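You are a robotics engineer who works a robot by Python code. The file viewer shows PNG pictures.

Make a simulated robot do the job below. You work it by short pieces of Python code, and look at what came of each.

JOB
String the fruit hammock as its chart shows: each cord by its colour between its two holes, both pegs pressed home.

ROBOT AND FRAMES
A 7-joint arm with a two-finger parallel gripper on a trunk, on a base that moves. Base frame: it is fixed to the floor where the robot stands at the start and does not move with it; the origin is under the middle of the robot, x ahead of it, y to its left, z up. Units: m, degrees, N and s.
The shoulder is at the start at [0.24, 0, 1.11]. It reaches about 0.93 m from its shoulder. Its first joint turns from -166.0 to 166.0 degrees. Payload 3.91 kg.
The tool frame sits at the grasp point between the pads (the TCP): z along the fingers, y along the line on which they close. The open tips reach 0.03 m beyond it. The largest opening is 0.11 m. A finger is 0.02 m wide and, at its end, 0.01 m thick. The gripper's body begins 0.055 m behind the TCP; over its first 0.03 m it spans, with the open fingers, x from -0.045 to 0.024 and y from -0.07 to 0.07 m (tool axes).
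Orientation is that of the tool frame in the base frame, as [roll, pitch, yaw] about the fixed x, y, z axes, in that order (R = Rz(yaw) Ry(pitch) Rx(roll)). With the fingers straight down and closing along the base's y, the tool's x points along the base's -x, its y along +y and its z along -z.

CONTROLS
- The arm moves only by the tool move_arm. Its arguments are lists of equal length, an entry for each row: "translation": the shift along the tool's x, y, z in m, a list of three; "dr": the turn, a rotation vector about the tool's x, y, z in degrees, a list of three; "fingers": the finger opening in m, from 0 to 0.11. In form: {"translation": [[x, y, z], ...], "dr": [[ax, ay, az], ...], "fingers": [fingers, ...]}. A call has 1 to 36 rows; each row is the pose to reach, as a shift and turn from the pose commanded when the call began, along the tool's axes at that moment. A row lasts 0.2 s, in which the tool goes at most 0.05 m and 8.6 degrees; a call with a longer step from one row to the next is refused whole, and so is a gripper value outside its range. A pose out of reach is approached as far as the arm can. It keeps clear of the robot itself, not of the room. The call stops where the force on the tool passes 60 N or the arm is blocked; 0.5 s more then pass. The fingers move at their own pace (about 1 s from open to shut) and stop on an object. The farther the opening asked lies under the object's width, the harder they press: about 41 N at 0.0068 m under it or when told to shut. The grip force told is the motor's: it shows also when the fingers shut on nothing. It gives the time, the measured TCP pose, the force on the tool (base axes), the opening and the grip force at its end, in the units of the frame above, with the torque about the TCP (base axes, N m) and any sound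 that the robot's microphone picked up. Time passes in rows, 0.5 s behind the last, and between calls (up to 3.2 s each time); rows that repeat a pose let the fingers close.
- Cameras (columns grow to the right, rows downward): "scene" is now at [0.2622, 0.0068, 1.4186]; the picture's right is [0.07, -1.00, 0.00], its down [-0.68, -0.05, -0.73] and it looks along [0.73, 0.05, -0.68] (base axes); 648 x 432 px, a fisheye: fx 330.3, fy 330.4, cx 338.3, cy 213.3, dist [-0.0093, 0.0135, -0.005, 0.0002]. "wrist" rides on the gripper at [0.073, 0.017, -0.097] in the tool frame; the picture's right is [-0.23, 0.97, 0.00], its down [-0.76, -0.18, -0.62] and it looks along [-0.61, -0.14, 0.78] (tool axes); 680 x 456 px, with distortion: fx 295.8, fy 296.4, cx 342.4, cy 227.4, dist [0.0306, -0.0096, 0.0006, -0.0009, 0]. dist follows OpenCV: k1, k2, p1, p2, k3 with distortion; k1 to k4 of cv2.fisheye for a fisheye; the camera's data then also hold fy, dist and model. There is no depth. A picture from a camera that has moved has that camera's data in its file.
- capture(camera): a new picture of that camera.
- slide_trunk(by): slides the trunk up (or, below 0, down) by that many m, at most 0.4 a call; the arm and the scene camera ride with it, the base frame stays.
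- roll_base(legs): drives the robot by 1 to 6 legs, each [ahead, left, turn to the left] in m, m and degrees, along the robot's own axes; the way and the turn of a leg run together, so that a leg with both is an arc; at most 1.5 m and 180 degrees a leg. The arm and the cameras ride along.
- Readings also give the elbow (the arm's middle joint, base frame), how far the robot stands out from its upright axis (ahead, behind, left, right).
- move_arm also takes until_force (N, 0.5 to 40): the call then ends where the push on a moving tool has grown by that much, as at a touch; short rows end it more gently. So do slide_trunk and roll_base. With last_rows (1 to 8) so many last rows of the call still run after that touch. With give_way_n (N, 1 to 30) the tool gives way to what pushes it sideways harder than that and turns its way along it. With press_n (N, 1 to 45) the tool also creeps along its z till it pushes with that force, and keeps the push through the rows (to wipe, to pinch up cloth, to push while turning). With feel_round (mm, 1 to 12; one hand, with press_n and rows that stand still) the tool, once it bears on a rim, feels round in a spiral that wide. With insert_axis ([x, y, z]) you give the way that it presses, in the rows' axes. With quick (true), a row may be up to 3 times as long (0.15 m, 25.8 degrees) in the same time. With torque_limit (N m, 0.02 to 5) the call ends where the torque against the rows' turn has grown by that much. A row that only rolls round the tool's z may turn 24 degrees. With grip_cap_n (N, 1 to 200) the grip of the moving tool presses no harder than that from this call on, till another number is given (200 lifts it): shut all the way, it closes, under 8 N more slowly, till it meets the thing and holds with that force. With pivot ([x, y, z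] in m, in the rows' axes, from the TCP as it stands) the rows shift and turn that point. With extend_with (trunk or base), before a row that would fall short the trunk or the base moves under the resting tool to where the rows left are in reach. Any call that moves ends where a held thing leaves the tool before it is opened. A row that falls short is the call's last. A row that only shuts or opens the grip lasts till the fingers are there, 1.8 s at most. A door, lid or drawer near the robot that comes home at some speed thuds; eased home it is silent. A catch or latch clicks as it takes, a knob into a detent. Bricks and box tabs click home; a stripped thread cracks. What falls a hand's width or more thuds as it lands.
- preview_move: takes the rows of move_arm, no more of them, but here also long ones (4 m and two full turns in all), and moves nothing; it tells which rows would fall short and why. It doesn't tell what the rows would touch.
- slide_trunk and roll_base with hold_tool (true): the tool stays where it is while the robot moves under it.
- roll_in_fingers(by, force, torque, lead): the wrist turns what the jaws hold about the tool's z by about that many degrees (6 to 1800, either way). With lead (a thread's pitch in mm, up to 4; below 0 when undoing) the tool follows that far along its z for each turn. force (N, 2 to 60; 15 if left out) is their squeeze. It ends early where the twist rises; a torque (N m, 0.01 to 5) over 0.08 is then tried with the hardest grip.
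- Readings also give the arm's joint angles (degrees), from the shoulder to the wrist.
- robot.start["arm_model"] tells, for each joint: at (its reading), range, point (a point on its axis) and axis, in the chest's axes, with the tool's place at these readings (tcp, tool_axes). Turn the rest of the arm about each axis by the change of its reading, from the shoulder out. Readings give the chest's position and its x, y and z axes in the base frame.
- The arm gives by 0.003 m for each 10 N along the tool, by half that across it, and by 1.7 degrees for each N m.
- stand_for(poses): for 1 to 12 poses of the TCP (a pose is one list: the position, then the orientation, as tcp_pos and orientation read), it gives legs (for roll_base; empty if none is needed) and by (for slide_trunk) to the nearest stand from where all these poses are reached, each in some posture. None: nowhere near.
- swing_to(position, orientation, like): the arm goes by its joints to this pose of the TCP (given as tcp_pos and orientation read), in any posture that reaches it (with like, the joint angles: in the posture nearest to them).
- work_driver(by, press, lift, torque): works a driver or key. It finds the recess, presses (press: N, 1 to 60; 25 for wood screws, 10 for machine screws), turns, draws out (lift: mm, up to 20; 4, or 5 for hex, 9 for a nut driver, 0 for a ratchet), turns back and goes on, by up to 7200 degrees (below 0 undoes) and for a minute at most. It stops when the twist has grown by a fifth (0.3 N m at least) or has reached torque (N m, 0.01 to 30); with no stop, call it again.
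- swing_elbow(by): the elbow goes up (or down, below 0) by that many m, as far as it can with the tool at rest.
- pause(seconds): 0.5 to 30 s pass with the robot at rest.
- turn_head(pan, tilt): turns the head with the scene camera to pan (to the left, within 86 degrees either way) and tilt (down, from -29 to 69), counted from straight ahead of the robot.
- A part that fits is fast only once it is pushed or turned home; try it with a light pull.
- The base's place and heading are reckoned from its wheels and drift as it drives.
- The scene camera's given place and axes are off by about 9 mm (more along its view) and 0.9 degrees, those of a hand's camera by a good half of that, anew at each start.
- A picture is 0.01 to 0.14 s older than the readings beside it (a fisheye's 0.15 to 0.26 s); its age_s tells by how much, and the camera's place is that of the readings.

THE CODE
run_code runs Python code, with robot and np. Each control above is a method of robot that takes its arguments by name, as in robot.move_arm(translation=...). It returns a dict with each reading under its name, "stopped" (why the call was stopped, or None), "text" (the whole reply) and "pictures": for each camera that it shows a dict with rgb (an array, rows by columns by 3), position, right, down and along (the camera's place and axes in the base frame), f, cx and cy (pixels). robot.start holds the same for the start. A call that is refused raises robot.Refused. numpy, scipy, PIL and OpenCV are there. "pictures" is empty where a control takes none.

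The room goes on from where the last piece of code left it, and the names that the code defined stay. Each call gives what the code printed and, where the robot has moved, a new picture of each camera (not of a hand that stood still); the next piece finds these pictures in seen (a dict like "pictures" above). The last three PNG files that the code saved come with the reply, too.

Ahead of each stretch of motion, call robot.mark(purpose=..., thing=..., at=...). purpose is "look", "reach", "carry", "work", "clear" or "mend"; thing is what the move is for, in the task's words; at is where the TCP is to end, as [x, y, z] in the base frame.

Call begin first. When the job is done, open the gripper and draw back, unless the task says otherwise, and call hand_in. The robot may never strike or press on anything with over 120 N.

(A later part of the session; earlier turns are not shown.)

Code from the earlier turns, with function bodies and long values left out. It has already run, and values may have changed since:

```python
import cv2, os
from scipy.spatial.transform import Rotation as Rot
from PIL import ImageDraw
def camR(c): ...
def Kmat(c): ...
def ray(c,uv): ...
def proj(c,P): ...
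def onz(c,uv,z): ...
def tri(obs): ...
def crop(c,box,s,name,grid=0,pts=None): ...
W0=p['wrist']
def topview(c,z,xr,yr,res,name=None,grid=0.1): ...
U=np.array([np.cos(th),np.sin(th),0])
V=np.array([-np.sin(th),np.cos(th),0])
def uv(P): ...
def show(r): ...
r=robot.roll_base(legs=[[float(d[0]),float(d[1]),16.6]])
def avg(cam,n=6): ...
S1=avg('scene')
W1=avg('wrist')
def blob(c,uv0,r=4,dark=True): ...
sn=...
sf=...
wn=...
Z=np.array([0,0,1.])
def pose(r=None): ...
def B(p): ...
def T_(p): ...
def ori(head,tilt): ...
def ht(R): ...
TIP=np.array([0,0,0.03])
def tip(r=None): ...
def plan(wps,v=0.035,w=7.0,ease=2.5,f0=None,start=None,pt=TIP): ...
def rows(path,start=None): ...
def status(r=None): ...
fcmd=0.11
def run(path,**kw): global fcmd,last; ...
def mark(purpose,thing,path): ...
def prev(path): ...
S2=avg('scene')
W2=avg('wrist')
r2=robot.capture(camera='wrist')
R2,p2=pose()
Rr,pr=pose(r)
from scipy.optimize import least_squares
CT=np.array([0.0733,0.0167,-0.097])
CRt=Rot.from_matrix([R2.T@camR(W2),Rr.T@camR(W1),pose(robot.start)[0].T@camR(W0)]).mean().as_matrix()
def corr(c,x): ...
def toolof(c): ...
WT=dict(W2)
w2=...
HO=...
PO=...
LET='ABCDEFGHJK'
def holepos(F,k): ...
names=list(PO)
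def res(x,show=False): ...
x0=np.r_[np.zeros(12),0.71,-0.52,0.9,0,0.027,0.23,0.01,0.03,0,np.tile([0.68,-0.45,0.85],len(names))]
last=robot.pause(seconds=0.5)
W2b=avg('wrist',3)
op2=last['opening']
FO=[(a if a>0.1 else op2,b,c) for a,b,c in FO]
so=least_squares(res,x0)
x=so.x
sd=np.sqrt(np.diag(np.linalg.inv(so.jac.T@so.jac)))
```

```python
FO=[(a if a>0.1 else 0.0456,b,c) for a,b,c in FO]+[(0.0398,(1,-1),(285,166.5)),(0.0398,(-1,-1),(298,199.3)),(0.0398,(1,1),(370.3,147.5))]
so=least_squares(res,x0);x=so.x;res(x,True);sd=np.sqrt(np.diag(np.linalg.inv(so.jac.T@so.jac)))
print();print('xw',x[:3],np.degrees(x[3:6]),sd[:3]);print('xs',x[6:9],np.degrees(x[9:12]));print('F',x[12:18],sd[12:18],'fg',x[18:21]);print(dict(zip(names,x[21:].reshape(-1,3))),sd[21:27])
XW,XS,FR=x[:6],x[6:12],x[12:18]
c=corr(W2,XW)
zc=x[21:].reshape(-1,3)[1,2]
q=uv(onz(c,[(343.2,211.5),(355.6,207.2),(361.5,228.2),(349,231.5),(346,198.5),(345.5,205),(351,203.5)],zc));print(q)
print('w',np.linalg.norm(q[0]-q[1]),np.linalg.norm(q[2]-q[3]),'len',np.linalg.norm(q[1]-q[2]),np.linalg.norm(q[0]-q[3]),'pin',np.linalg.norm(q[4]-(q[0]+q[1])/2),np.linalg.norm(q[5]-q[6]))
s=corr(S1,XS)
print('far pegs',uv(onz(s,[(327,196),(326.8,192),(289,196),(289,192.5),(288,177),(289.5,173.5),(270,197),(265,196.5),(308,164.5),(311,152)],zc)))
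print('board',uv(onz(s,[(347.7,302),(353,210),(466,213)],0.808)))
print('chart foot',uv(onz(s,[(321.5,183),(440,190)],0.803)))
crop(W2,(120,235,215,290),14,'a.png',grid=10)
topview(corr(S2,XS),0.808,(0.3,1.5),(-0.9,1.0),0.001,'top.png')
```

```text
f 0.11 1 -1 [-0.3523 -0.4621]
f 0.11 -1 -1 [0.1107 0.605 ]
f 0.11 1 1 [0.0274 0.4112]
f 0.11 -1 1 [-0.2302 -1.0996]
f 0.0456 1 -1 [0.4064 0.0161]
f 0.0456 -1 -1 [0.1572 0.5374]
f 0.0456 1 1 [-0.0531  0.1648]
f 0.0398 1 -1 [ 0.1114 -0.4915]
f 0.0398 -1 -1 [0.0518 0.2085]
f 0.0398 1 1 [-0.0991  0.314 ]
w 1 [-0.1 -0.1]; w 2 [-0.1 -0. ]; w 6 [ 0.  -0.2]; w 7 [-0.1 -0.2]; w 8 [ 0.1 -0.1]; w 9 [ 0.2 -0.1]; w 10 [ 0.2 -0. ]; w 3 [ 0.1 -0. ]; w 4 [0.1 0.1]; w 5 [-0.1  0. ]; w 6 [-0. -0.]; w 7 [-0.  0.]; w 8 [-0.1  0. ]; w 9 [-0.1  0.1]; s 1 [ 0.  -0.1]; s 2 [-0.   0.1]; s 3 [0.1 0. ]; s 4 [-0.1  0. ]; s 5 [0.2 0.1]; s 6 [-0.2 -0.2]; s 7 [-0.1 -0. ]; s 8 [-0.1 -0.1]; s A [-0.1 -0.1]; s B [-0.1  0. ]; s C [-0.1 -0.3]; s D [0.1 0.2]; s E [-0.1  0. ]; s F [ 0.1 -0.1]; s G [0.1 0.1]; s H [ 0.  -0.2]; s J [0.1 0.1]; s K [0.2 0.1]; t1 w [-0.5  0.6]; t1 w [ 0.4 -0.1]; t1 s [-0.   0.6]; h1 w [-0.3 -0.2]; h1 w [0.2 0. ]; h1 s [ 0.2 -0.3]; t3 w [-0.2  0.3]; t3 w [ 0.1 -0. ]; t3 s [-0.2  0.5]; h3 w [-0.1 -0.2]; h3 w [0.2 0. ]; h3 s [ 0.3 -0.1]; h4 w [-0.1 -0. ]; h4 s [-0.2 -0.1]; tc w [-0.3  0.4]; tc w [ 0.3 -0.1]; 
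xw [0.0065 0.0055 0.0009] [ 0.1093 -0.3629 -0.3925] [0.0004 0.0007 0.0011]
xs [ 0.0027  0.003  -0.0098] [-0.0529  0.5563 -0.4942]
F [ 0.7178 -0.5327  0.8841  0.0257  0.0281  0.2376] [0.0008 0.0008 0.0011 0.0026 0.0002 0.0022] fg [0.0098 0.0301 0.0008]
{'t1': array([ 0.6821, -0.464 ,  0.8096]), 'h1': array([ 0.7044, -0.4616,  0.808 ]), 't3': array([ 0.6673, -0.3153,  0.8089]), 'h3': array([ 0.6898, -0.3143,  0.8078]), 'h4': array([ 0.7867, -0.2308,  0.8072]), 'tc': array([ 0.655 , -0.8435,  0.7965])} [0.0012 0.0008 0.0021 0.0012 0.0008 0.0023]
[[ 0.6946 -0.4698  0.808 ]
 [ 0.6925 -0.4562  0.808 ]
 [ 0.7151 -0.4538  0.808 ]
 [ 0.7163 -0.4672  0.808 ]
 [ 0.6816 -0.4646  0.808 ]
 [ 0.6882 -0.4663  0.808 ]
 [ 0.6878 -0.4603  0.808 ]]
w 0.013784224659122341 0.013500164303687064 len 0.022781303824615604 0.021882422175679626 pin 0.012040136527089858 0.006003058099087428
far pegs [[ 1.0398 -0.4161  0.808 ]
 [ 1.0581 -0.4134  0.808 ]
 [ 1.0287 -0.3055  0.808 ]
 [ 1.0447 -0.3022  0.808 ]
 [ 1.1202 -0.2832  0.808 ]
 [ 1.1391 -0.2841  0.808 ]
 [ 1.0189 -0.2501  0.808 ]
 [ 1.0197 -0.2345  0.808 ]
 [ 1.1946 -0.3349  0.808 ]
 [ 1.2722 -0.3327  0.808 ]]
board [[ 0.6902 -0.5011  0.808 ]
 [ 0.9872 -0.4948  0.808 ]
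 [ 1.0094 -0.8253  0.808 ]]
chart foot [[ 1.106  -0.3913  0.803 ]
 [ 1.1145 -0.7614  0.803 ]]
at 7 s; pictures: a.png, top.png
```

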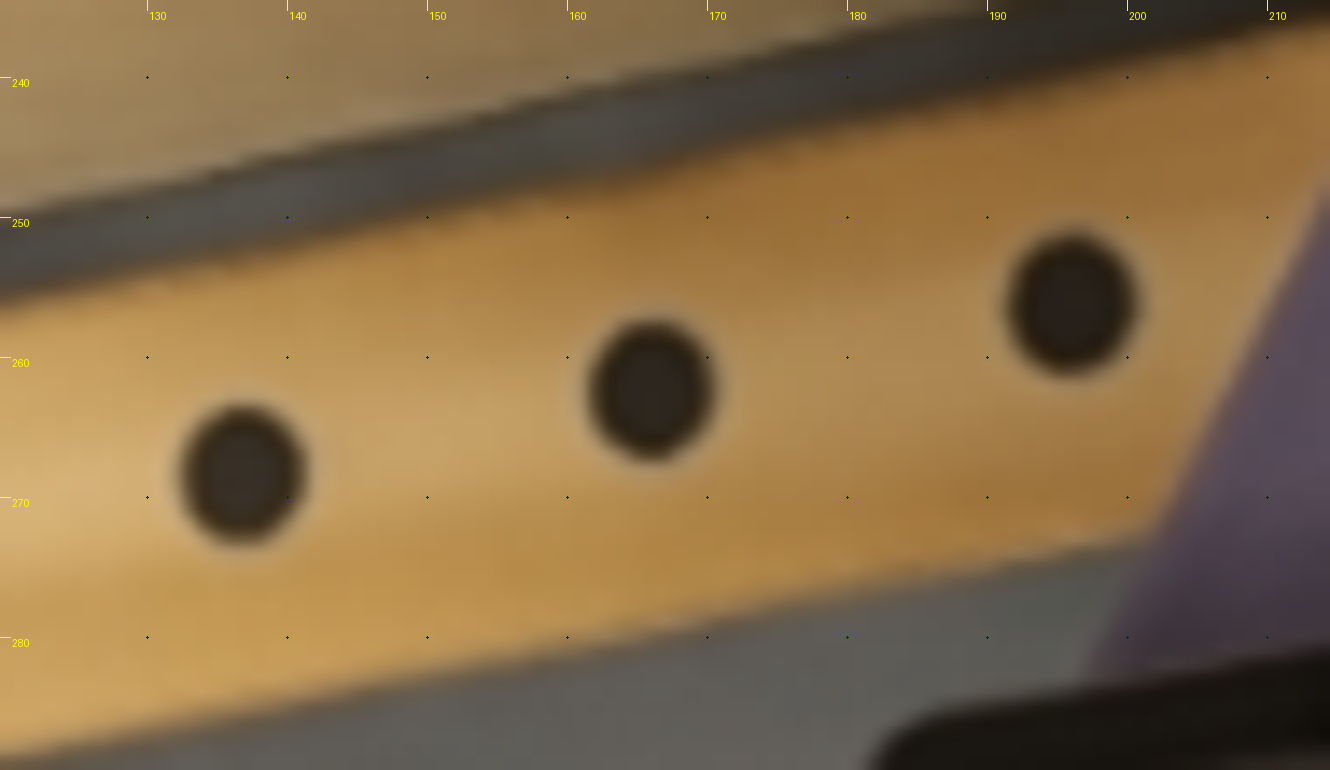

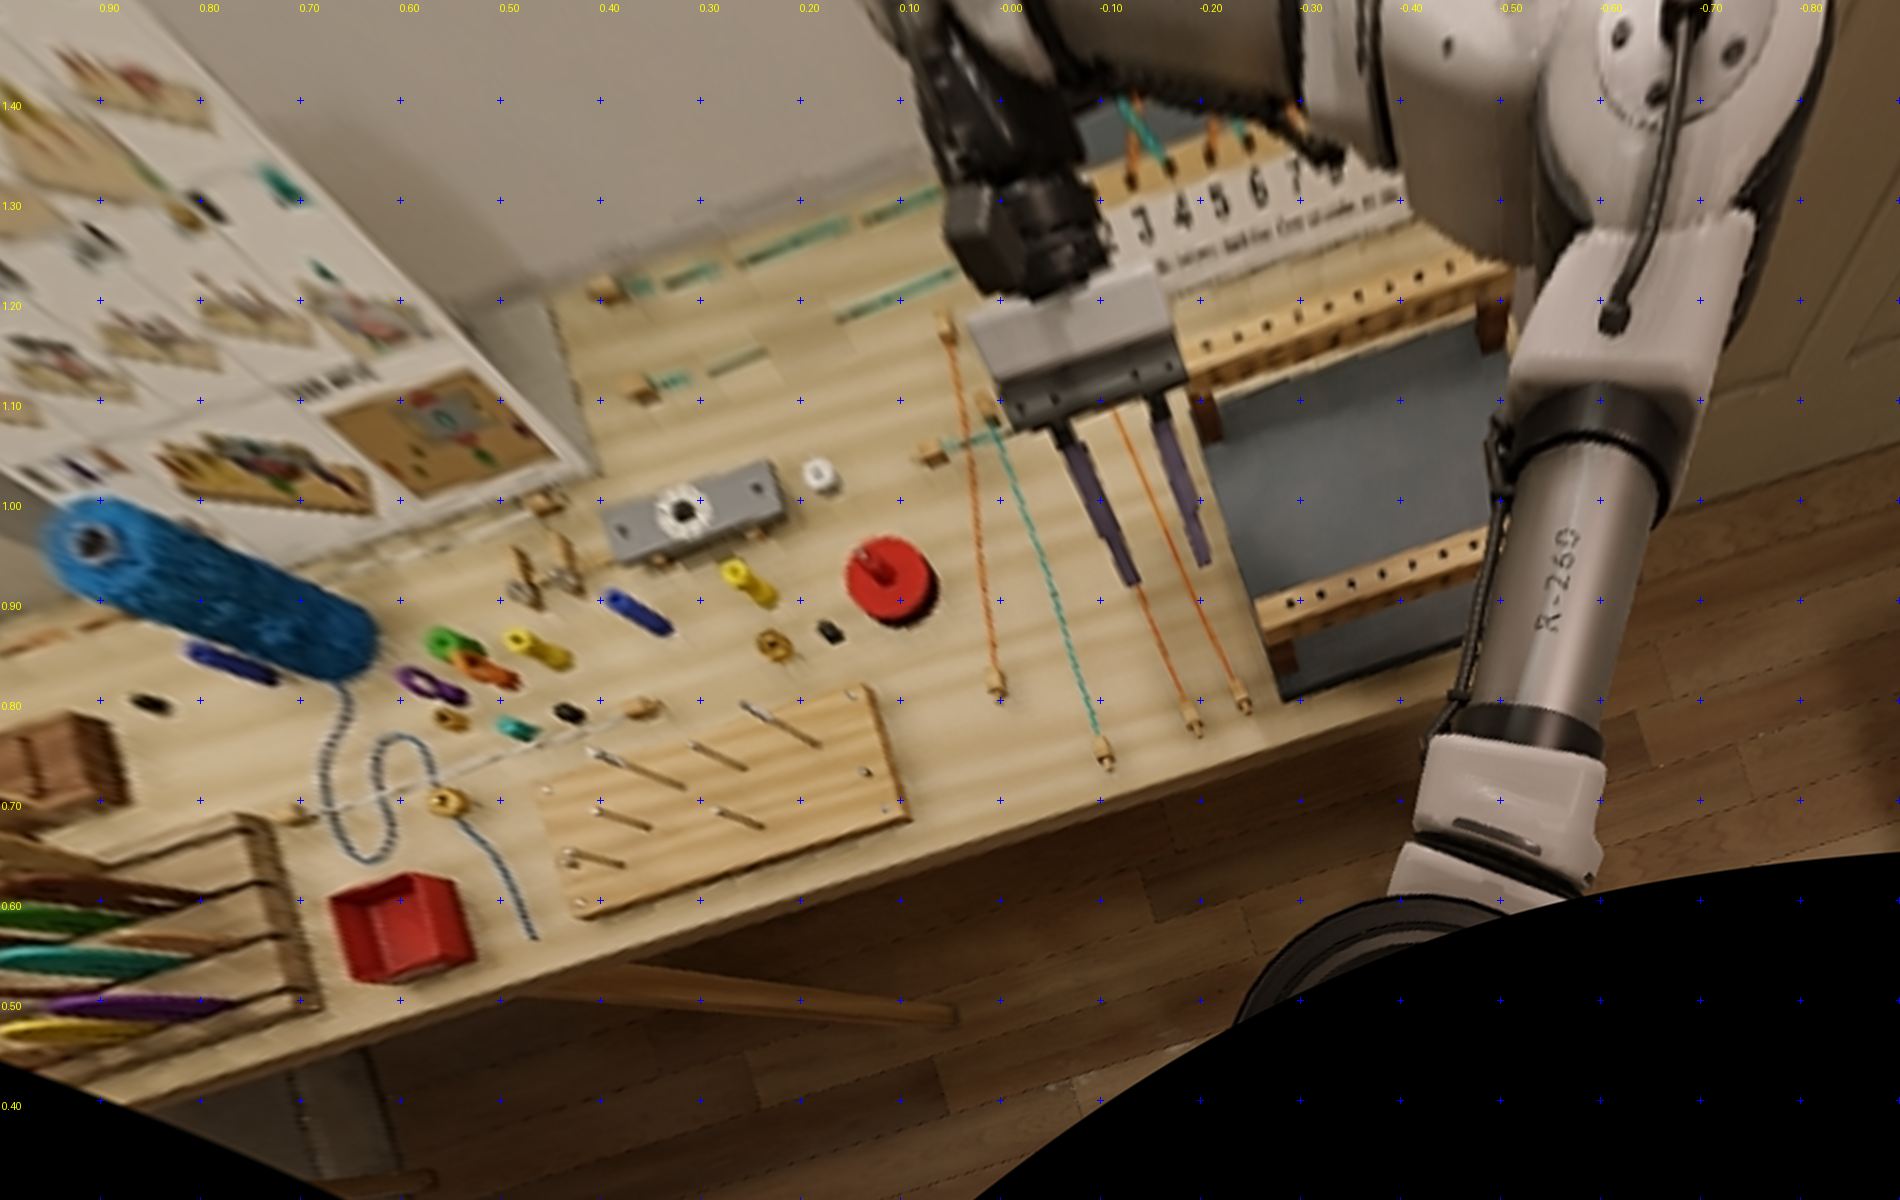

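```python
pa=plan([((0.712,-0.4605,0.835),186.5,50,0.028)],v=0.03)
mark('reach','orange cord peg',pa); run(pa)
W3=avg('wrist',4);S3=avg('scene',3)
c=corr(W3,XW)
crop(W3,(240,130,440,280),7,'a.png',grid=10,pts=proj(c,[B(p_) for p_ in q]))
crop(S3,(270,180,420,320),8,'b.png',grid=10)
```

```text
t 9.5 stop None tip [ 0.7118 -0.4596  0.8362] head/tilt/roll [-173.5   50.1    0.2] F [ 0.2 -0.7 -0.2] open 0.0328 grip 0.1 q [29.0, 93.5, -113.9, 75.4, -50.0, 108.5, -143.1] elbow [ 0.628 -0.651  1.115] trunk [-0.625, 0.057]
["joints allow a turn about the tool's z of: [330.0, -30.0]"]
at 10 s; pictures: scene, wrist, a.png, b.png
```

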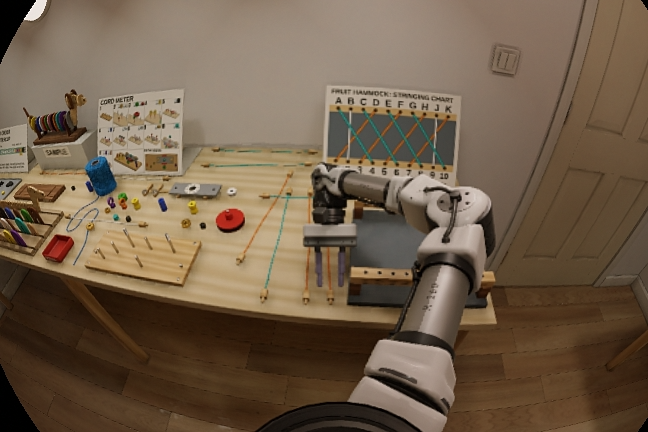

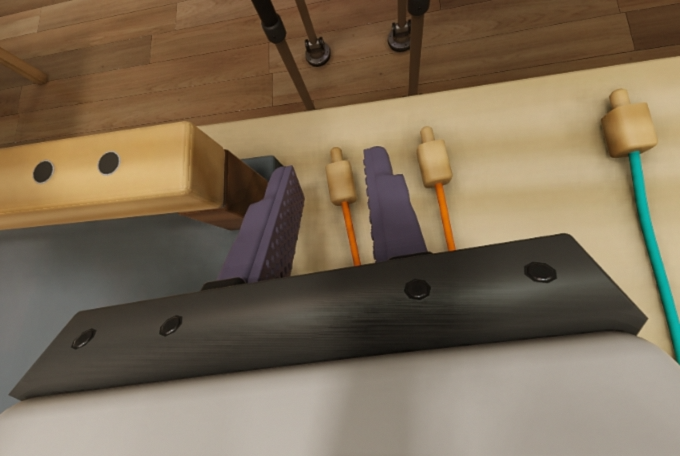

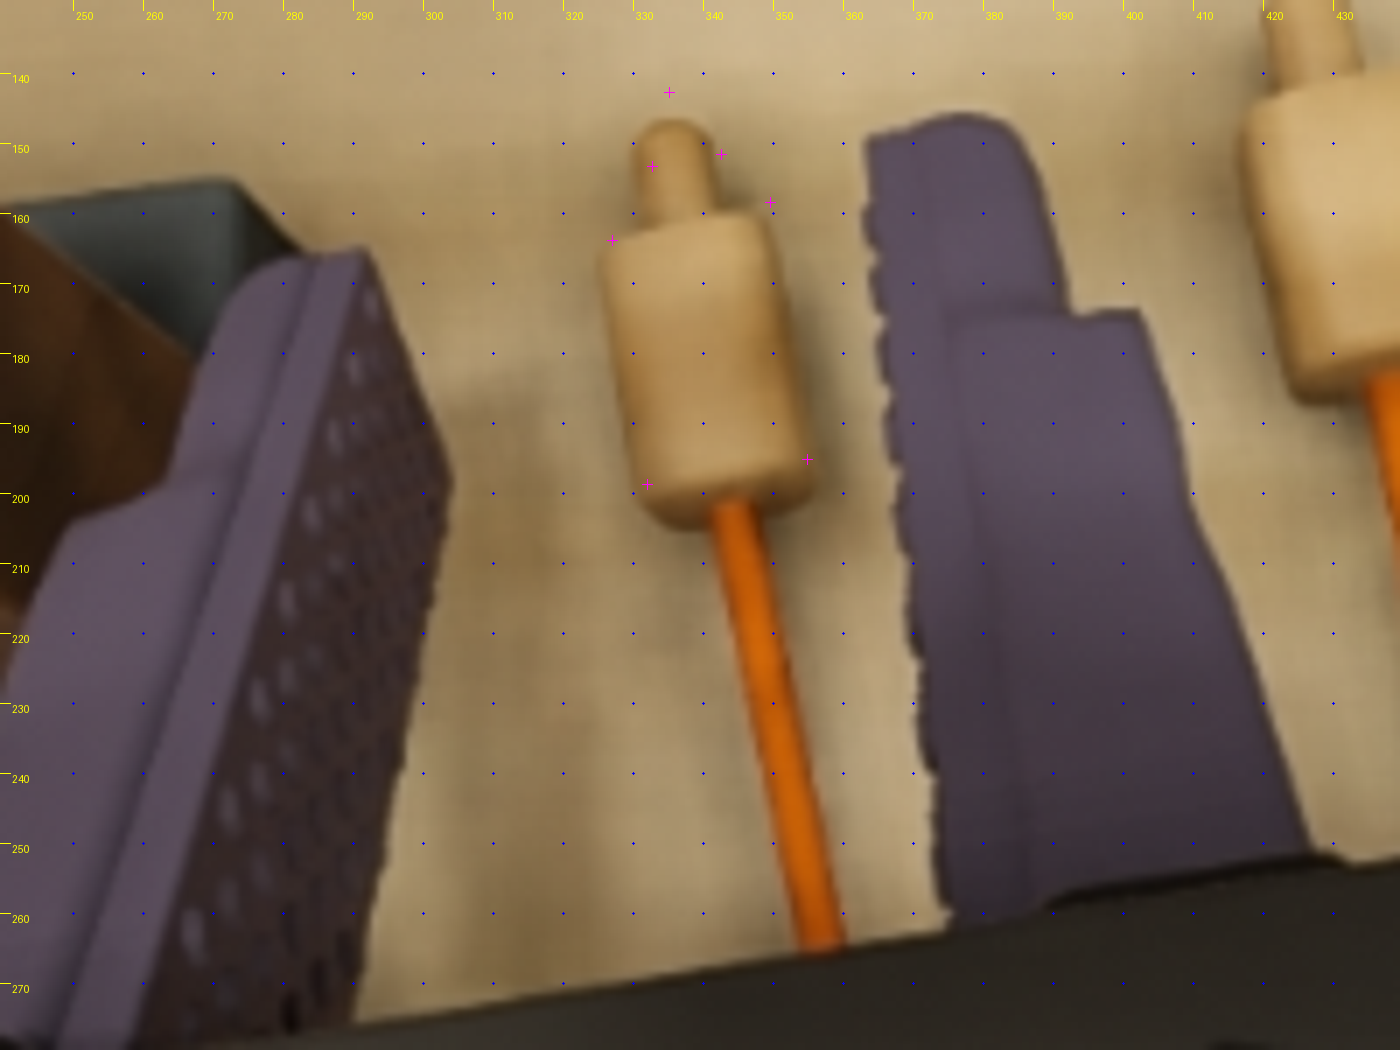

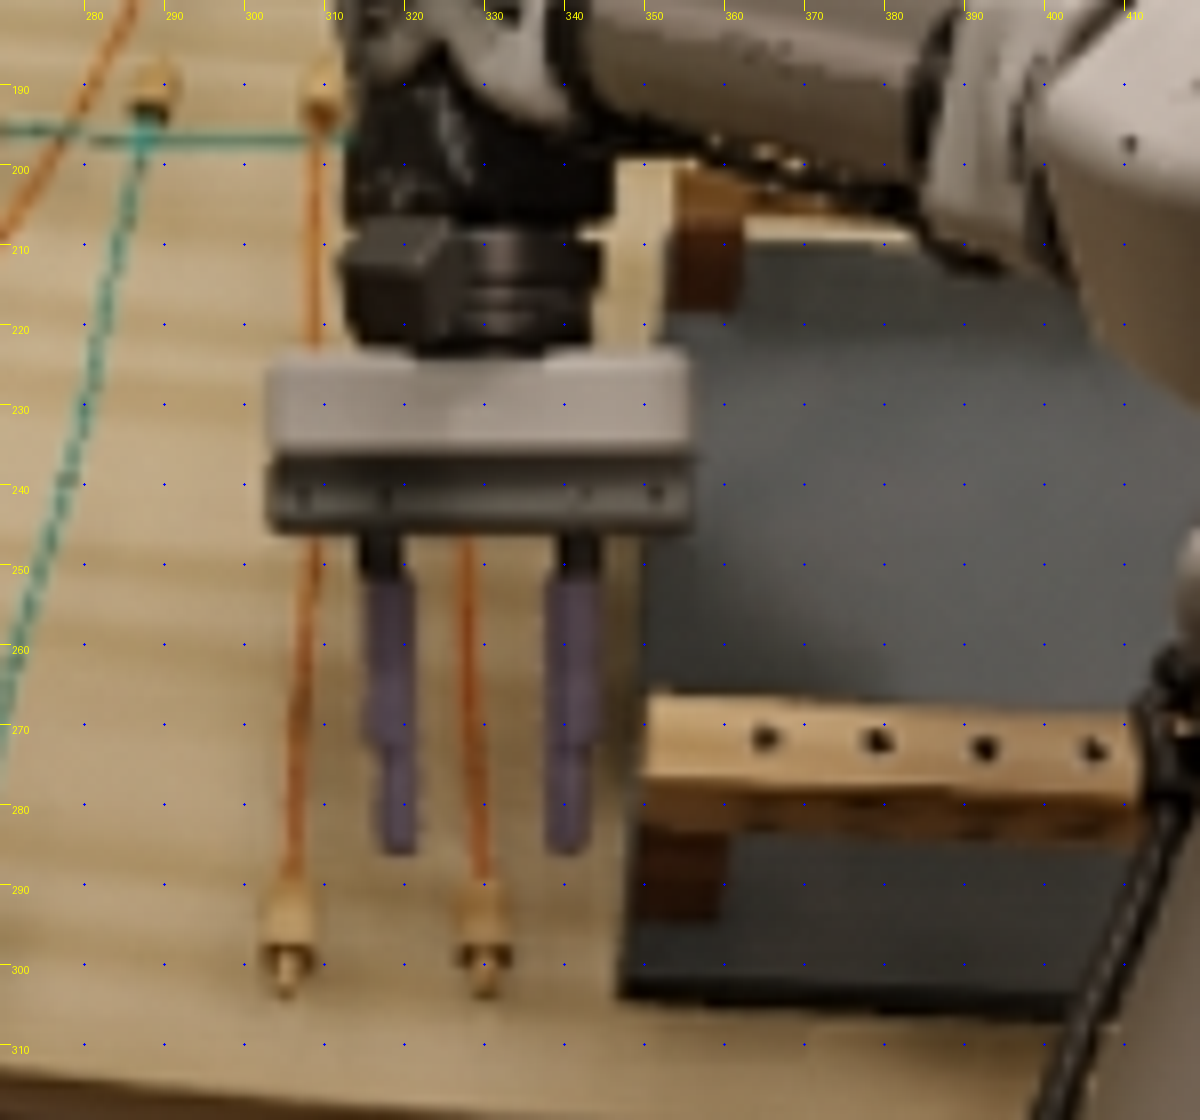

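```python
S3=avg('scene',12)
crop(S3,(315,80,470,195),10,'a.png')
crop(W3,(400,70,680,200),5,'b.png',grid=10)
print(tip(),T_(toolof(W3)[1]+toolof(W3)[0]@TIP))
w3={k:blob(W3,q_,14) for k,q_ in {1:(108,163),2:(43,171.5)}.items()};print(w3)
HO+=[(W3,'w',k,q_) for k,q_ in w3.items()]
PO['t1'].append((W3,'w',(335.3,147.2)));PO['h1'].append((W3,'w',(340.7,181.5)))
PO['t3'].append((W3,'w',(617.5,90.5)));PO['h3'].append((W3,'w',(628.5,128.5)))
def BA(verbose=True):
    names=list(PO); views=[]
    for c in [h[0] for h in HO]+[o[0] for n in names for o in PO[n]]:
        if not any(c is v for v in views): views.append(c)
    idx=lambda c:[i for i,v in enumerate(views) if v is c][0]
    nv=len(views)
    def res(x,show=False):
        xw,xs,F,fg=x[:6],x[6:12],x[12:18],x[18:21];P=x[21:21+3*len(names)].reshape(-1,3);D=x[21+3*len(names):].reshape(-1,6)
        o=[xw[:3]/0.004,xw[3:]/np.radians(0.45),xs[:3]/0.007,xs[3:]/np.radians(0.7),(fg-[0.01,0.03,0])/[0.001,0.001,0.001],D[:,:3].ravel()/0.0006,D[:,3:].ravel()/np.radians(0.08),[(F[4]-0.028)/0.0001,(F[5]-0.24)/0.001]]
        cw=corr(WT,xw)
        for op,(sx,sy),q in FO:
            o.append((proj(cw,[sx*fg[0],sy*(op/2+fg[2]),fg[1]])[0]-q)/0.7)
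        cc=[corr(v,(xw if v['model']!='fisheye' else xs)+D[i]) for i,v in enumerate(views)]
        for c,t,k,q in HO:
            e=proj(cc[idx(c)],B(holepos(F,k)))[0]-q;o.append(e/0.4)
            if show and np.abs(e).max()>0.6:print(idx(c),k,e.round(1),end='; ')
        for n,Pi in zip(names,P):
            for c,t,q in PO[n]:
                e=proj(cc[idx(c)],B(Pi))[0]-q;o.append(e/0.8)
                if show and np.abs(e).max()>0.8:print(n,idx(c),e.round(1),end='; ')
        return np.concatenate(o)
    x0=np.r_[XW,XS,FR,0.01,0.03,0,np.concatenate([T_(tri([(o[0],o[2]) for o in PO[n]])[0]) for n in names]),np.zeros(6*nv)]
    so=least_squares(res,x0,x_scale=0.001);x=so.x;res(x,True);sd=np.sqrt(np.diag(np.linalg.inv(so.jac.T@so.jac)))
    PP=dict(zip(names,x[21:21+3*len(names)].reshape(-1,3)))
    print();print('xw',x[:3],np.degrees(x[3:6]),sd[:3]);print('xs',x[6:9],np.degrees(x[9:12]));print('F',x[12:18],sd[12:18],'fg',x[18:21]);print(PP)
    print('D mm',(x[21+3*len(names):].reshape(-1,6)[:,:3]*1000).round(1).tolist())
    return x[:6],x[6:12],x[12:18],PP
XW,XS,FR,PP=BA()
```

```text
[ 0.7118 -0.4596  0.8362] [ 0.7127 -0.4614  0.8348]
{1: array([108.0662, 162.6319]), 2: array([ 42.2821, 171.4282])}

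xw [0.0061 0.0044 0.0003] [-0.3367 -0.2174 -0.2682] [0.0004 0.0007 0.0011]
xs [ 0.0038  0.0058 -0.01  ] [ 0.3131  0.4806 -0.4624]
F [ 0.7193 -0.5328  0.8847  0.0245  0.0281  0.2396] [0.0008 0.0006 0.0011 0.0027 0.0001 0.0009] fg [0.0098 0.0301 0.0009]
{'t1': array([ 0.6845, -0.4641,  0.8085]), 'h1': array([ 0.7064, -0.4614,  0.8087]), 't3': array([ 0.6698, -0.3146,  0.8072]), 'h3': array([ 0.6919, -0.3142,  0.8082]), 'h4': array([ 0.7894, -0.2301,  0.8077]), 'tc': array([ 0.657 , -0.8434,  0.7963])}
D mm [[-0.3, -0.2, 0.2], [0.1, 0.5, -0.2], [0.0, 0.0, -0.1], [0.3, -0.4, -0.1]]
at 10 s; pictures: a.png, b.png
```

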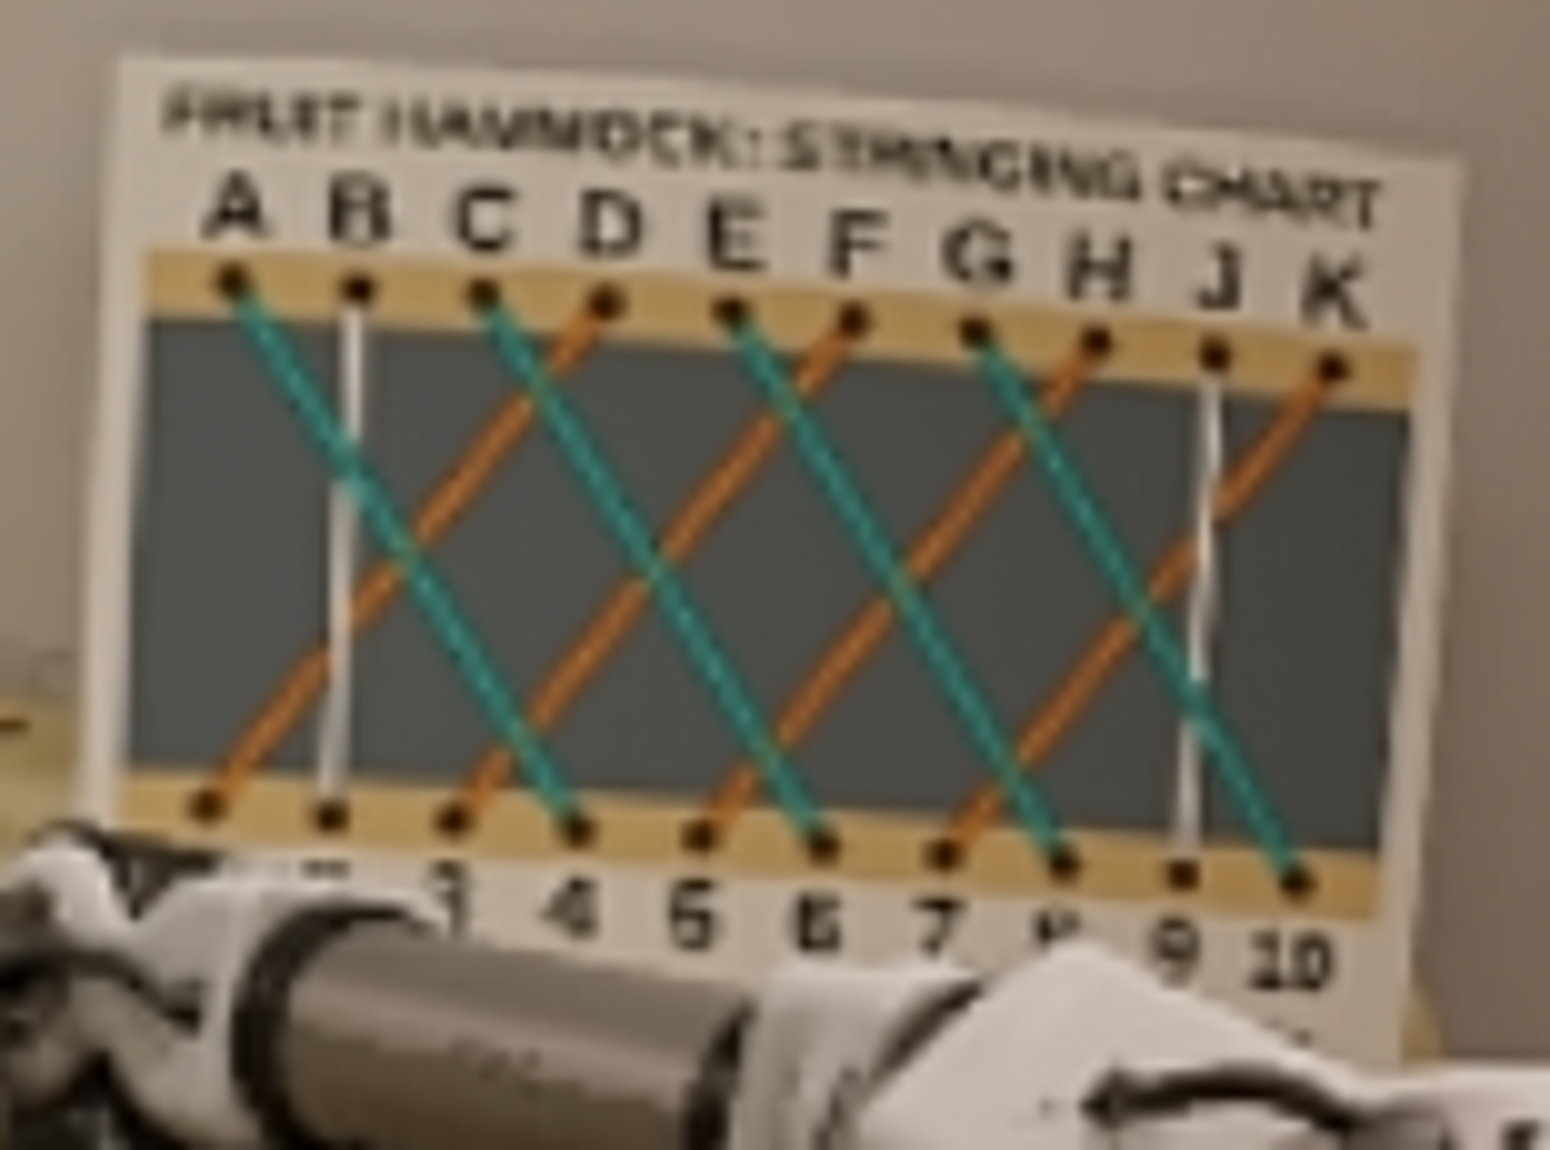

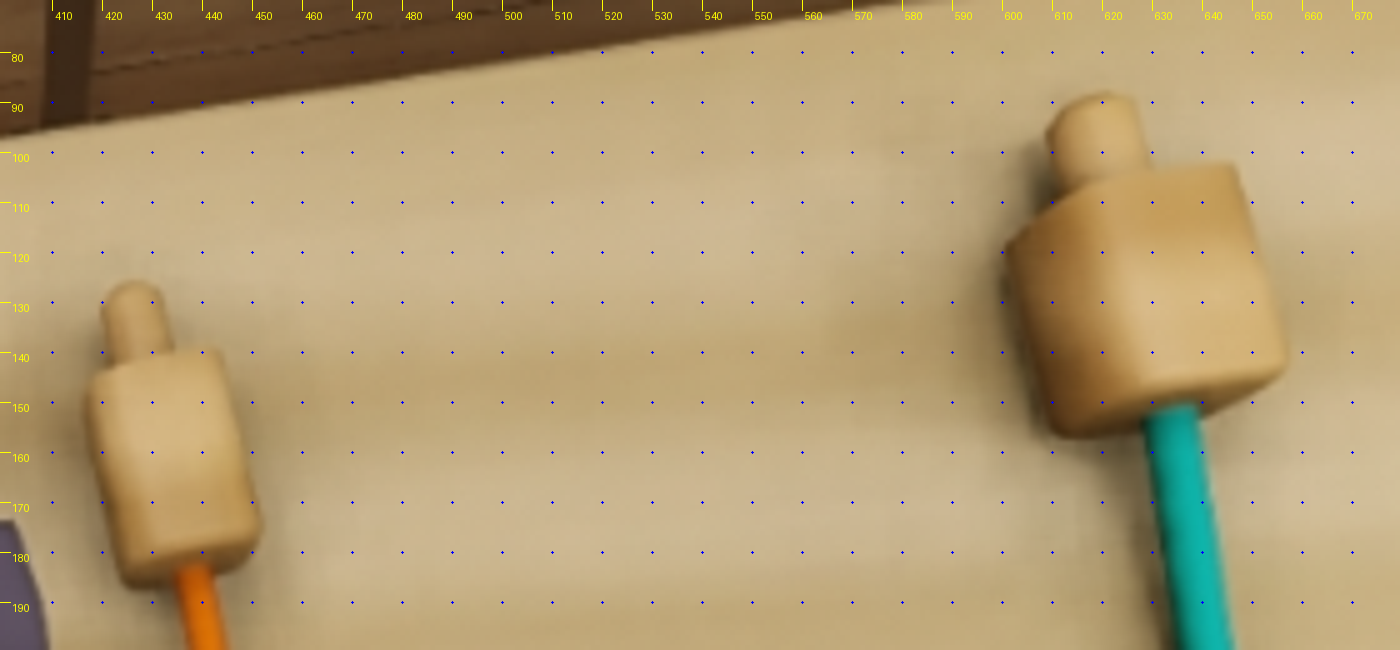

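```python
HW,HL,PL,PR=0.007,0.022,0.012,0.003
ZT=0.8012
def pegparts(C,a,n):
    """C head centre, a axis to the pin, n face normal (any frame)"""
    b=np.cross(a,n);rr=0.002;pts=[]
    for s1,s2,a0 in((1,1,0),(-1,1,90),(-1,-1,180),(1,-1,270)):
        for t in np.radians(a0+np.array([0,45,90])):
            pts.append((s1*(HW-rr)+rr*np.cos(t))*n+(s2*(HW-rr)+rr*np.sin(t))*b)
    pts=np.array(pts);head=np.r_[C+pts+a*HL/2,C+pts-a*HL/2]
    t=np.linspace(0,2*np.pi,16,endpoint=False);ring=np.outer(np.cos(t),n)+np.outer(np.sin(t),b)
    pin=np.r_[C+a*HL/2+PR*ring,C+a*(HL/2+PL-0.0015)+PR*ring,C+a*(HL/2+PL)+0.0018*ring]
    return head,pin
def hull(q): 
    q=q.astype(np.float32);return q[cv2.convexHull(q,returnPoints=False)[:,0]].astype(float)
def overlay(c,polys,box,s,name,grid=10,pts=None):
    im=crop(c,box,s,None,grid,pts);d=ImageDraw.Draw(im)
    for h in polys:
        h=(np.r_[h,h[:1]]+.5-box[:2])*s;d.line([tuple(v) for v in h],fill=(0,255,0))
    if name: im.save(name)
    return im
def lyingpolys(c,u,v,hd,z):
    a=np.cos(np.radians(hd))*U+np.sin(np.radians(hd))*V
    return [hull(proj(c,x)) for x in pegparts(B([u,v,z]),a,Z)]
from scipy.ndimage import map_coordinates, gaussian_filter
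from scipy.optimize import minimize
def feat(c):
    I=c['rgb'].astype(float)+8;L=np.log(I)
    return [gaussian_filter(f,0.7) for f in (L.mean(2),2.5*(L[...,0]-L[...,2]))]
def edgescore(Fs,polys,valid=None):
    P=[];N=[]
    for k,h in enumerate(polys):
        cen=h.mean(0);o=polys[1-k].astype(np.float32)
        e=np.roll(h,-1,0)-h;l=np.linalg.norm(e,axis=1);s=np.r_[0,np.cumsum(l)]
        t=np.linspace(0,s[-1],70 if k==0 else 36,endpoint=False);i=np.searchsorted(s,t,side='right')-1
        p=h[i]+e[i]*((t-s[i])/l[i])[:,None];n=np.stack([e[i,1],-e[i,0]],1)/l[i,None]
        n*=np.sign(((p-cen)*n).sum(1))[:,None]
        ok=np.array([cv2.pointPolygonTest(o,(float(a),float(b)),False)<0 for a,b in p])
        P.append(p[ok]);N.append(n[ok])
    P=np.concatenate(P);N=np.concatenate(N)
    g=lambda f,q:map_coordinates(f,[q[:,1],q[:,0]],order=1,mode='nearest')
    d=np.sqrt(sum((g(f,P+N*1.2)-g(f,P-N*1.2))**2 for f in Fs))
    d=np.tanh(d/0.25)
    if valid is not None: d=d*valid(P)
    return d.mean()
def fitlying(c,u,v,hd,z,rng=0.003,arng=8,name='a.png',s=6):
    Fs=feat(c);best=[]
    f=lambda x:-edgescore(Fs,lyingpolys(c,u+x[0]*1e-3,v+x[1]*1e-3,hd+x[2]*3,z))
    R_=rng*1e3
    for a in np.arange(-R_,R_+.1,1.5):
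        for b in np.arange(-R_,R_+.1,1.5):
            for h in np.arange(-arng,arng+.1,8)/3: best.append((f([a,b,h]),a,b,h))
    best.sort();sol=min((minimize(f,b[1:],method='Nelder-Mead',options=dict(xatol=0.05,fatol=1e-4,initial_simplex=np.array(b[1:])+np.r_[np.zeros((1,3)),np.eye(3)*0.8])) for b in best[:4]),key=lambda s:s.fun)
    o=(u+sol.x[0]*1e-3,v+sol.x[1]*1e-3,hd+sol.x[2]*3)
    pl=lyingpolys(c,*o,z);m=pl[0].mean(0).astype(int)
    if name: overlay(c,pl,np.array([m[0]-55,m[1]-55,m[0]+55,m[1]+45]).tolist(),s,name)
    print('peg',np.round(o,4),'score',round(-sol.fun,3));return o
c=corr(W3,XW)
g=fitlying(c,0.7064,-0.4614,187,ZT+HW)
```

```text
peg [  0.7078  -0.4618 187.2785] score 0.923
at 10 s; pictures: a.png
```

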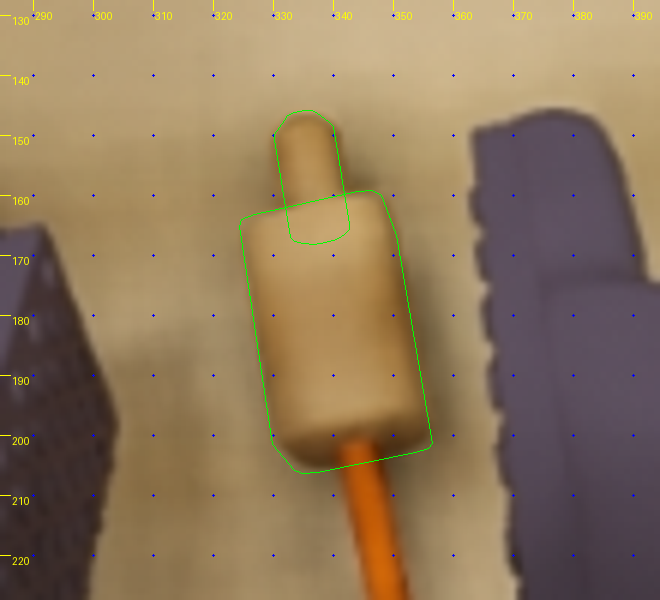

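```python
def hv(hd): return np.array([np.cos(np.radians(hd)),np.sin(np.radians(hd)),0])
def run(path,start=None,**kw):
    global last,fcmd
    st=start or pose()
    for i in range(0,len(path),36):
        part=path[i:i+36]
        last=robot.move_arm(**rows(part,st),**kw); fcmd=part[-1][2]
        st=(part[-1][0],part[-1][1])
        if last['stopped']: break
    status(); return last
def camtip(c): R,p_=toolof(c); return T_(p_+R@TIP)
st=toolof(W3)
tg=np.array([g[0],g[1],ZT+0.0077])+0.0025*hv(g[2])
pa=plan([(tg+[0,0,0.008],g[2],50,0.028),(tg-[0,0,0.003],g[2],50,0.028)],v=0.004,ease=0,start=st)
mark('reach','orange cord peg',pa); run(pa,st,until_force=3)
W4=avg('wrist',2);print(camtip(W4))
```

```text
t 11.5 stop None tip [ 0.7024 -0.4612  0.8086] head/tilt/roll [-172.8   50.2    0.2] F [-0.2 -0.  -0.5] open 0.0282 grip 0.0 q [29.2, 91.2, -115.1, 76.0, -52.1, 106.6, -143.5] elbow [ 0.629 -0.653  1.1  ] trunk [-0.625, 0.057]
["joints allow a turn about the tool's z of: [330.0, -30.0]"]
[ 0.7033 -0.4615  0.8081]
at 12 s; pictures: scene, wrist
```

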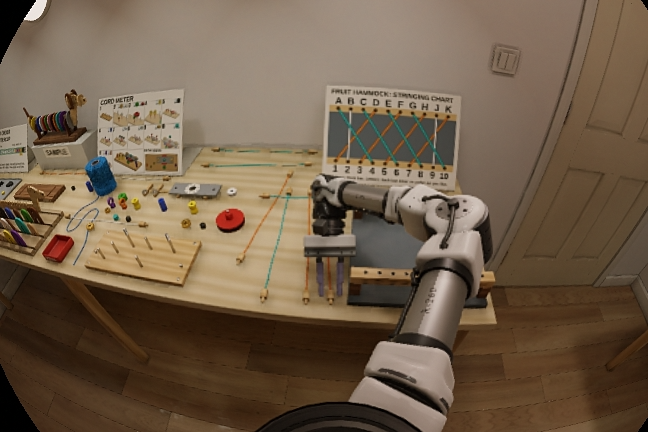

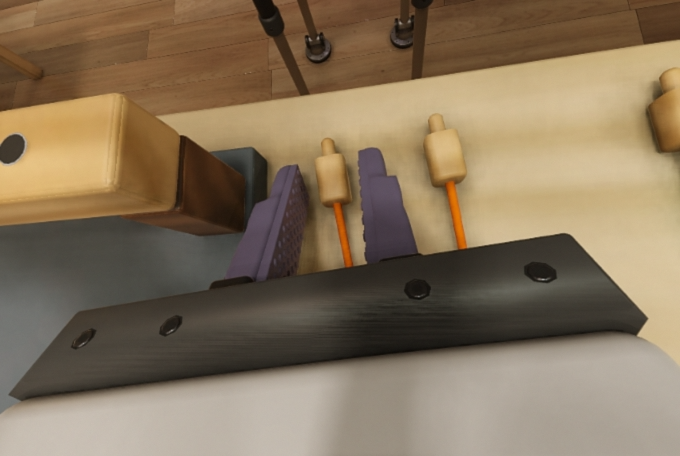

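```python
print(last['text'])
c=corr(W4,XW)
g4=fitlying(c,*g,ZT+HW)
h=blob(W4,(11,149),10);print(h,proj(c,B(holepos(FR,1))))
print(rows(pa,st))
```

```text
time_s: 11.5
tcp_pos: [0.8264, -0.2306, 0.8278]
orientation: [179.7, -50.2, -155.9]
contact_force: [-0.2, -0.1, -0.5]
wrist_torque: [0.01, -0.01, -0.01]
opening: 0.0282
grasp_force: 0.0
joint angles: [29.2, 91.2, -115.1, 76.0, -52.1, 106.6, -143.5]
elbow: [0.7897, -0.4444, 1.0995]
joints allow a turn about the tool's z of: [330.0, -30.0]
trunk travel left (down, up): [-0.625, 0.057]
robot x, y, heading: [0.1967, -0.4739, 17.9]
stands out: [0.89, 0.34, 0.34, 0.34]
chest position: [0.3344, -0.4345, 1.1078]
chest axes: [[0.9528, 0.3036, 0.0], [-0.3036, 0.9528, 0.0], [0.0, 0.0, 1.0]]
head pan, tilt: [4.2, 42.8]
peg [  0.7063  -0.4611 187.576 ] score 0.914
Traceback (most recent call last):
  File "code18", line 5, in <module>
    h=blob(W4,(11,149),10);print(h,proj(c,B(holepos(FR,1))))
  File "code7", line 10, in blob
    bg=np.percentile(w,70); m=np.clip((bg-w)-0.25*(bg-w.min()),0,None)
IndexError: index -1 is out of bounds for axis 0 with size 0
at 12 s; pictures: a.png
```

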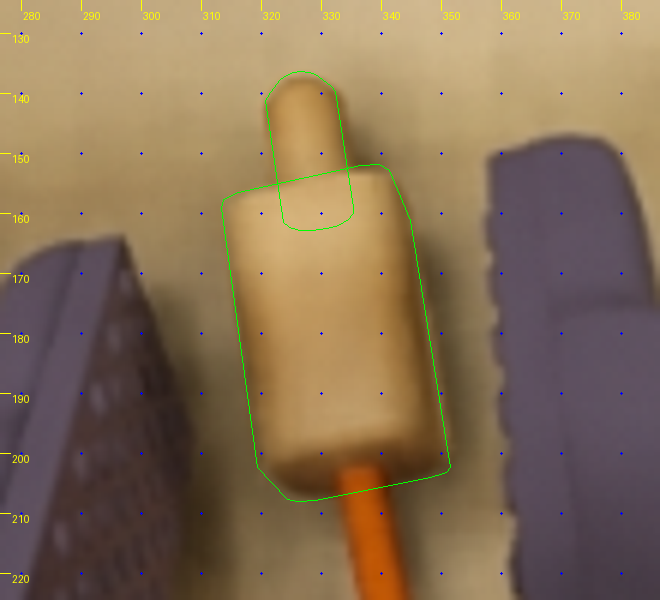

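```python
def shift(d,n=1,f=None,R0p0=None):
    R0,p0=R0p0 or pose(); f=fcmd if f is None else f
    return [(R0,p0+B(d)*(k+1)/n,f) for k in range(n)]
pa=shift([0.0005,0,-0.005],4)
mark('reach','orange cord peg',pa); run(pa,until_force=2.5)
W5=avg('wrist',2);print(camtip(W5))
```

```text
t 12.4 stop stopped in row 2: the force on the tool changed by as much as was asked; the commanded pose now lies on the row's line, as far along as the tool got tip [ 0.7022 -0.461   0.8084] head/tilt/roll [-172.9   50.2    0.2] F [ 0.1 -0.   0.6] open 0.0282 grip 0.1 q [29.2, 91.9, -115.3, 76.3, -51.4, 106.5, -143.5] elbow [ 0.629 -0.657  1.101] trunk [-0.623, 0.059]
["joints allow a turn about the tool's z of: [330.0, -30.0]", "stopped in row 2: the force on the tool changed by as much as was asked; the commanded pose now lies on the row's line, as far along as the tool got"]
[ 0.7031 -0.4614  0.8079]
at 12 s; pictures: scene, wrist
```

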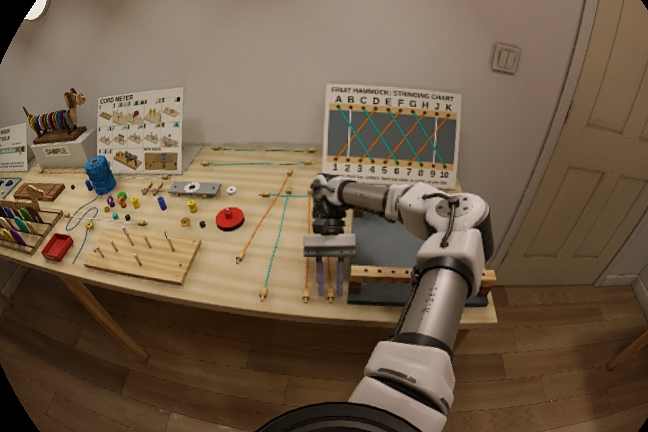

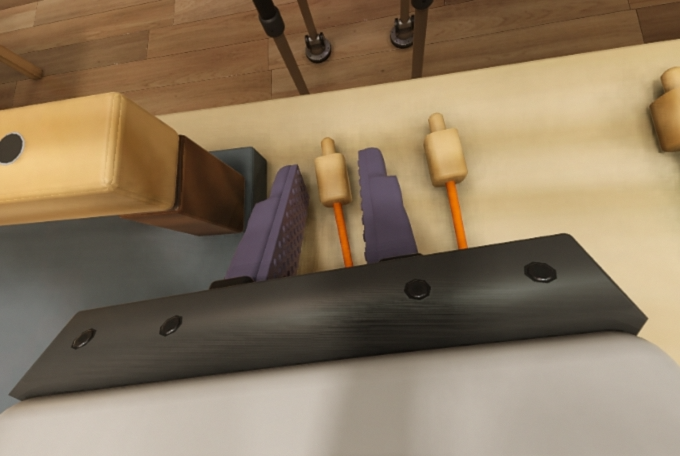

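```python
ZT=0.8004
def grip(f,n=1):
    global last,fcmd
    last=robot.move_arm(translation=[[0,0,0]]*n,dr=[[0,0,0]]*n,fingers=[f]*n);fcmd=f;status()
robot.mark(purpose='reach',thing='orange cord peg',at=last['tcp_pos'])
grip(0.0)
W6=avg('wrist',4);print(camtip(W6))
crop(W6,(270,120,400,240),7,'a.png',grid=10)
```

```text
t 13.2 stop None tip [ 0.7021 -0.461   0.8084] head/tilt/roll [-172.9   50.1    0.2] F [ 0.  -0.3  0.3] open 0.0136 grip 40.5 q [29.2, 91.9, -115.3, 76.4, -51.4, 106.5, -143.4] elbow [ 0.628 -0.654  1.101] trunk [-0.619, 0.064]
['mean force: [-0.11, -0.09, -0.11]', "joints allow a turn about the tool's z of: [330.0, -30.0]"]
[ 0.7031 -0.4614  0.8078]
at 13 s; pictures: scene, wrist, a.png
```

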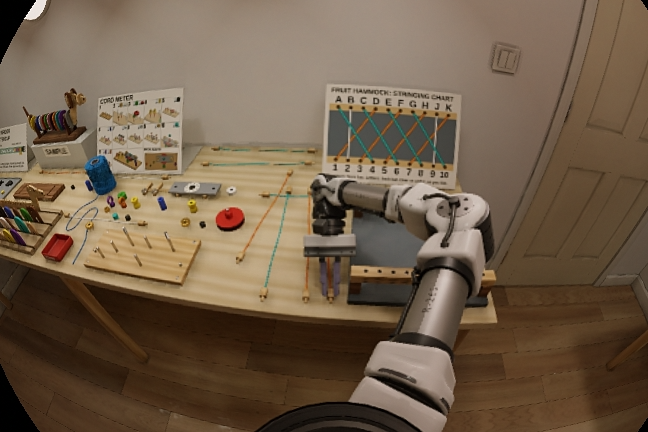

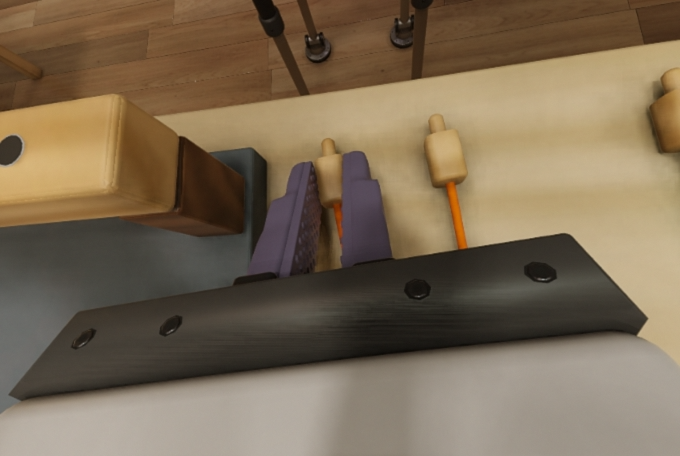

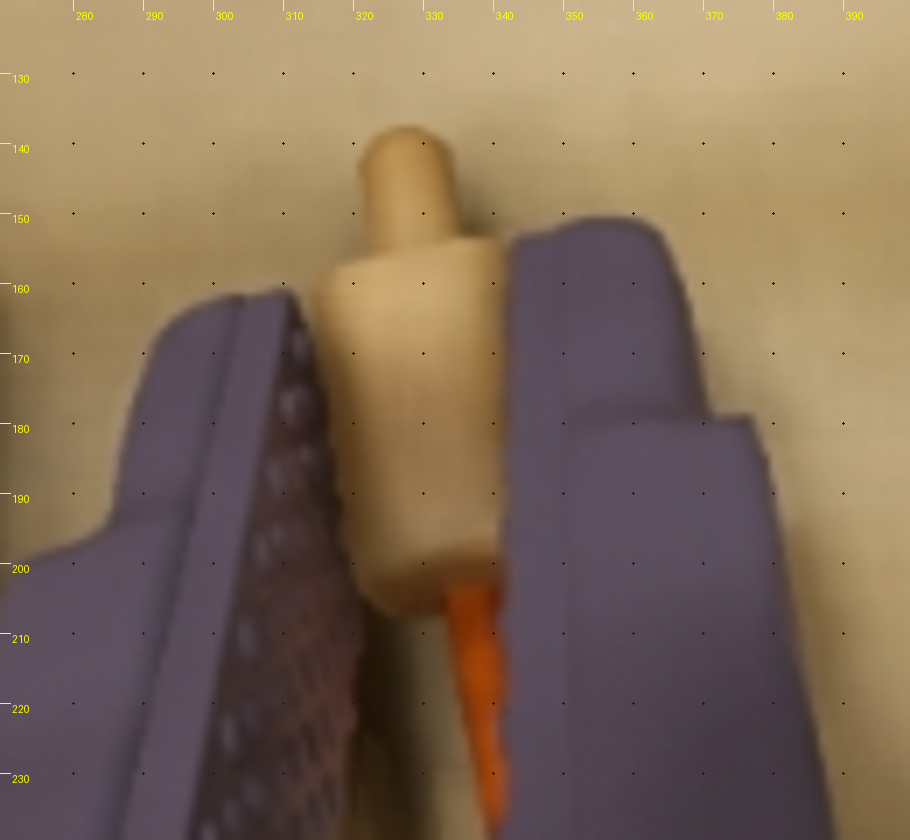

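```python
def inhand(W,g,z=None):
    R,p_=toolof(W);z=ZT+HW if z is None else z
    C=R.T@(B([g[0],g[1],z])-p_);a=R.T@B(hv(g[2]));print('in hand C',C,'a',a,'tilt',np.degrees(np.arctan2(a[2],a[0])))
    return C,a
g6=fitlying(corr(W6,XW),*g4,ZT+HW,rng=0.0015,arng=0,name=None)
C_t,a_t=inhand(W6,g6)
pa=plan([((0.712,-0.458,0.88),187,50,0),((0.80,-0.44,1.04),184,25,0),((0.87,-0.425,1.125),180,0,0)],v=0.03,w=6)
prev(pa);mark('carry','orange cord',pa);run(pa)
S=avg('scene',3);crop(S,(240,60,480,320),4,'a.png',grid=20)
```

```text
peg [  0.7062  -0.462  187.2347] score 0.754
in hand C [-0.0023 -0.0009  0.028 ] a [ 0.6418 -0.0014  0.7668] tilt 50.07100261922308
16 every row is in reach
t 16.9 stop None tip [ 0.8729 -0.4229  1.1258] head/tilt/roll [179.8  -0.1  -0.2] F [-0.2 -0.2 -0.1] open 0.0136 grip 40.9 q [29.7, 118.9, -89.7, 67.3, -63.5, 100.9, -138.6] elbow [ 0.589 -0.631  1.275] trunk [-0.619, 0.064]
["joints allow a turn about the tool's z of: [310.0, -30.0]"]
at 17 s; pictures: scene, wrist, a.png
```

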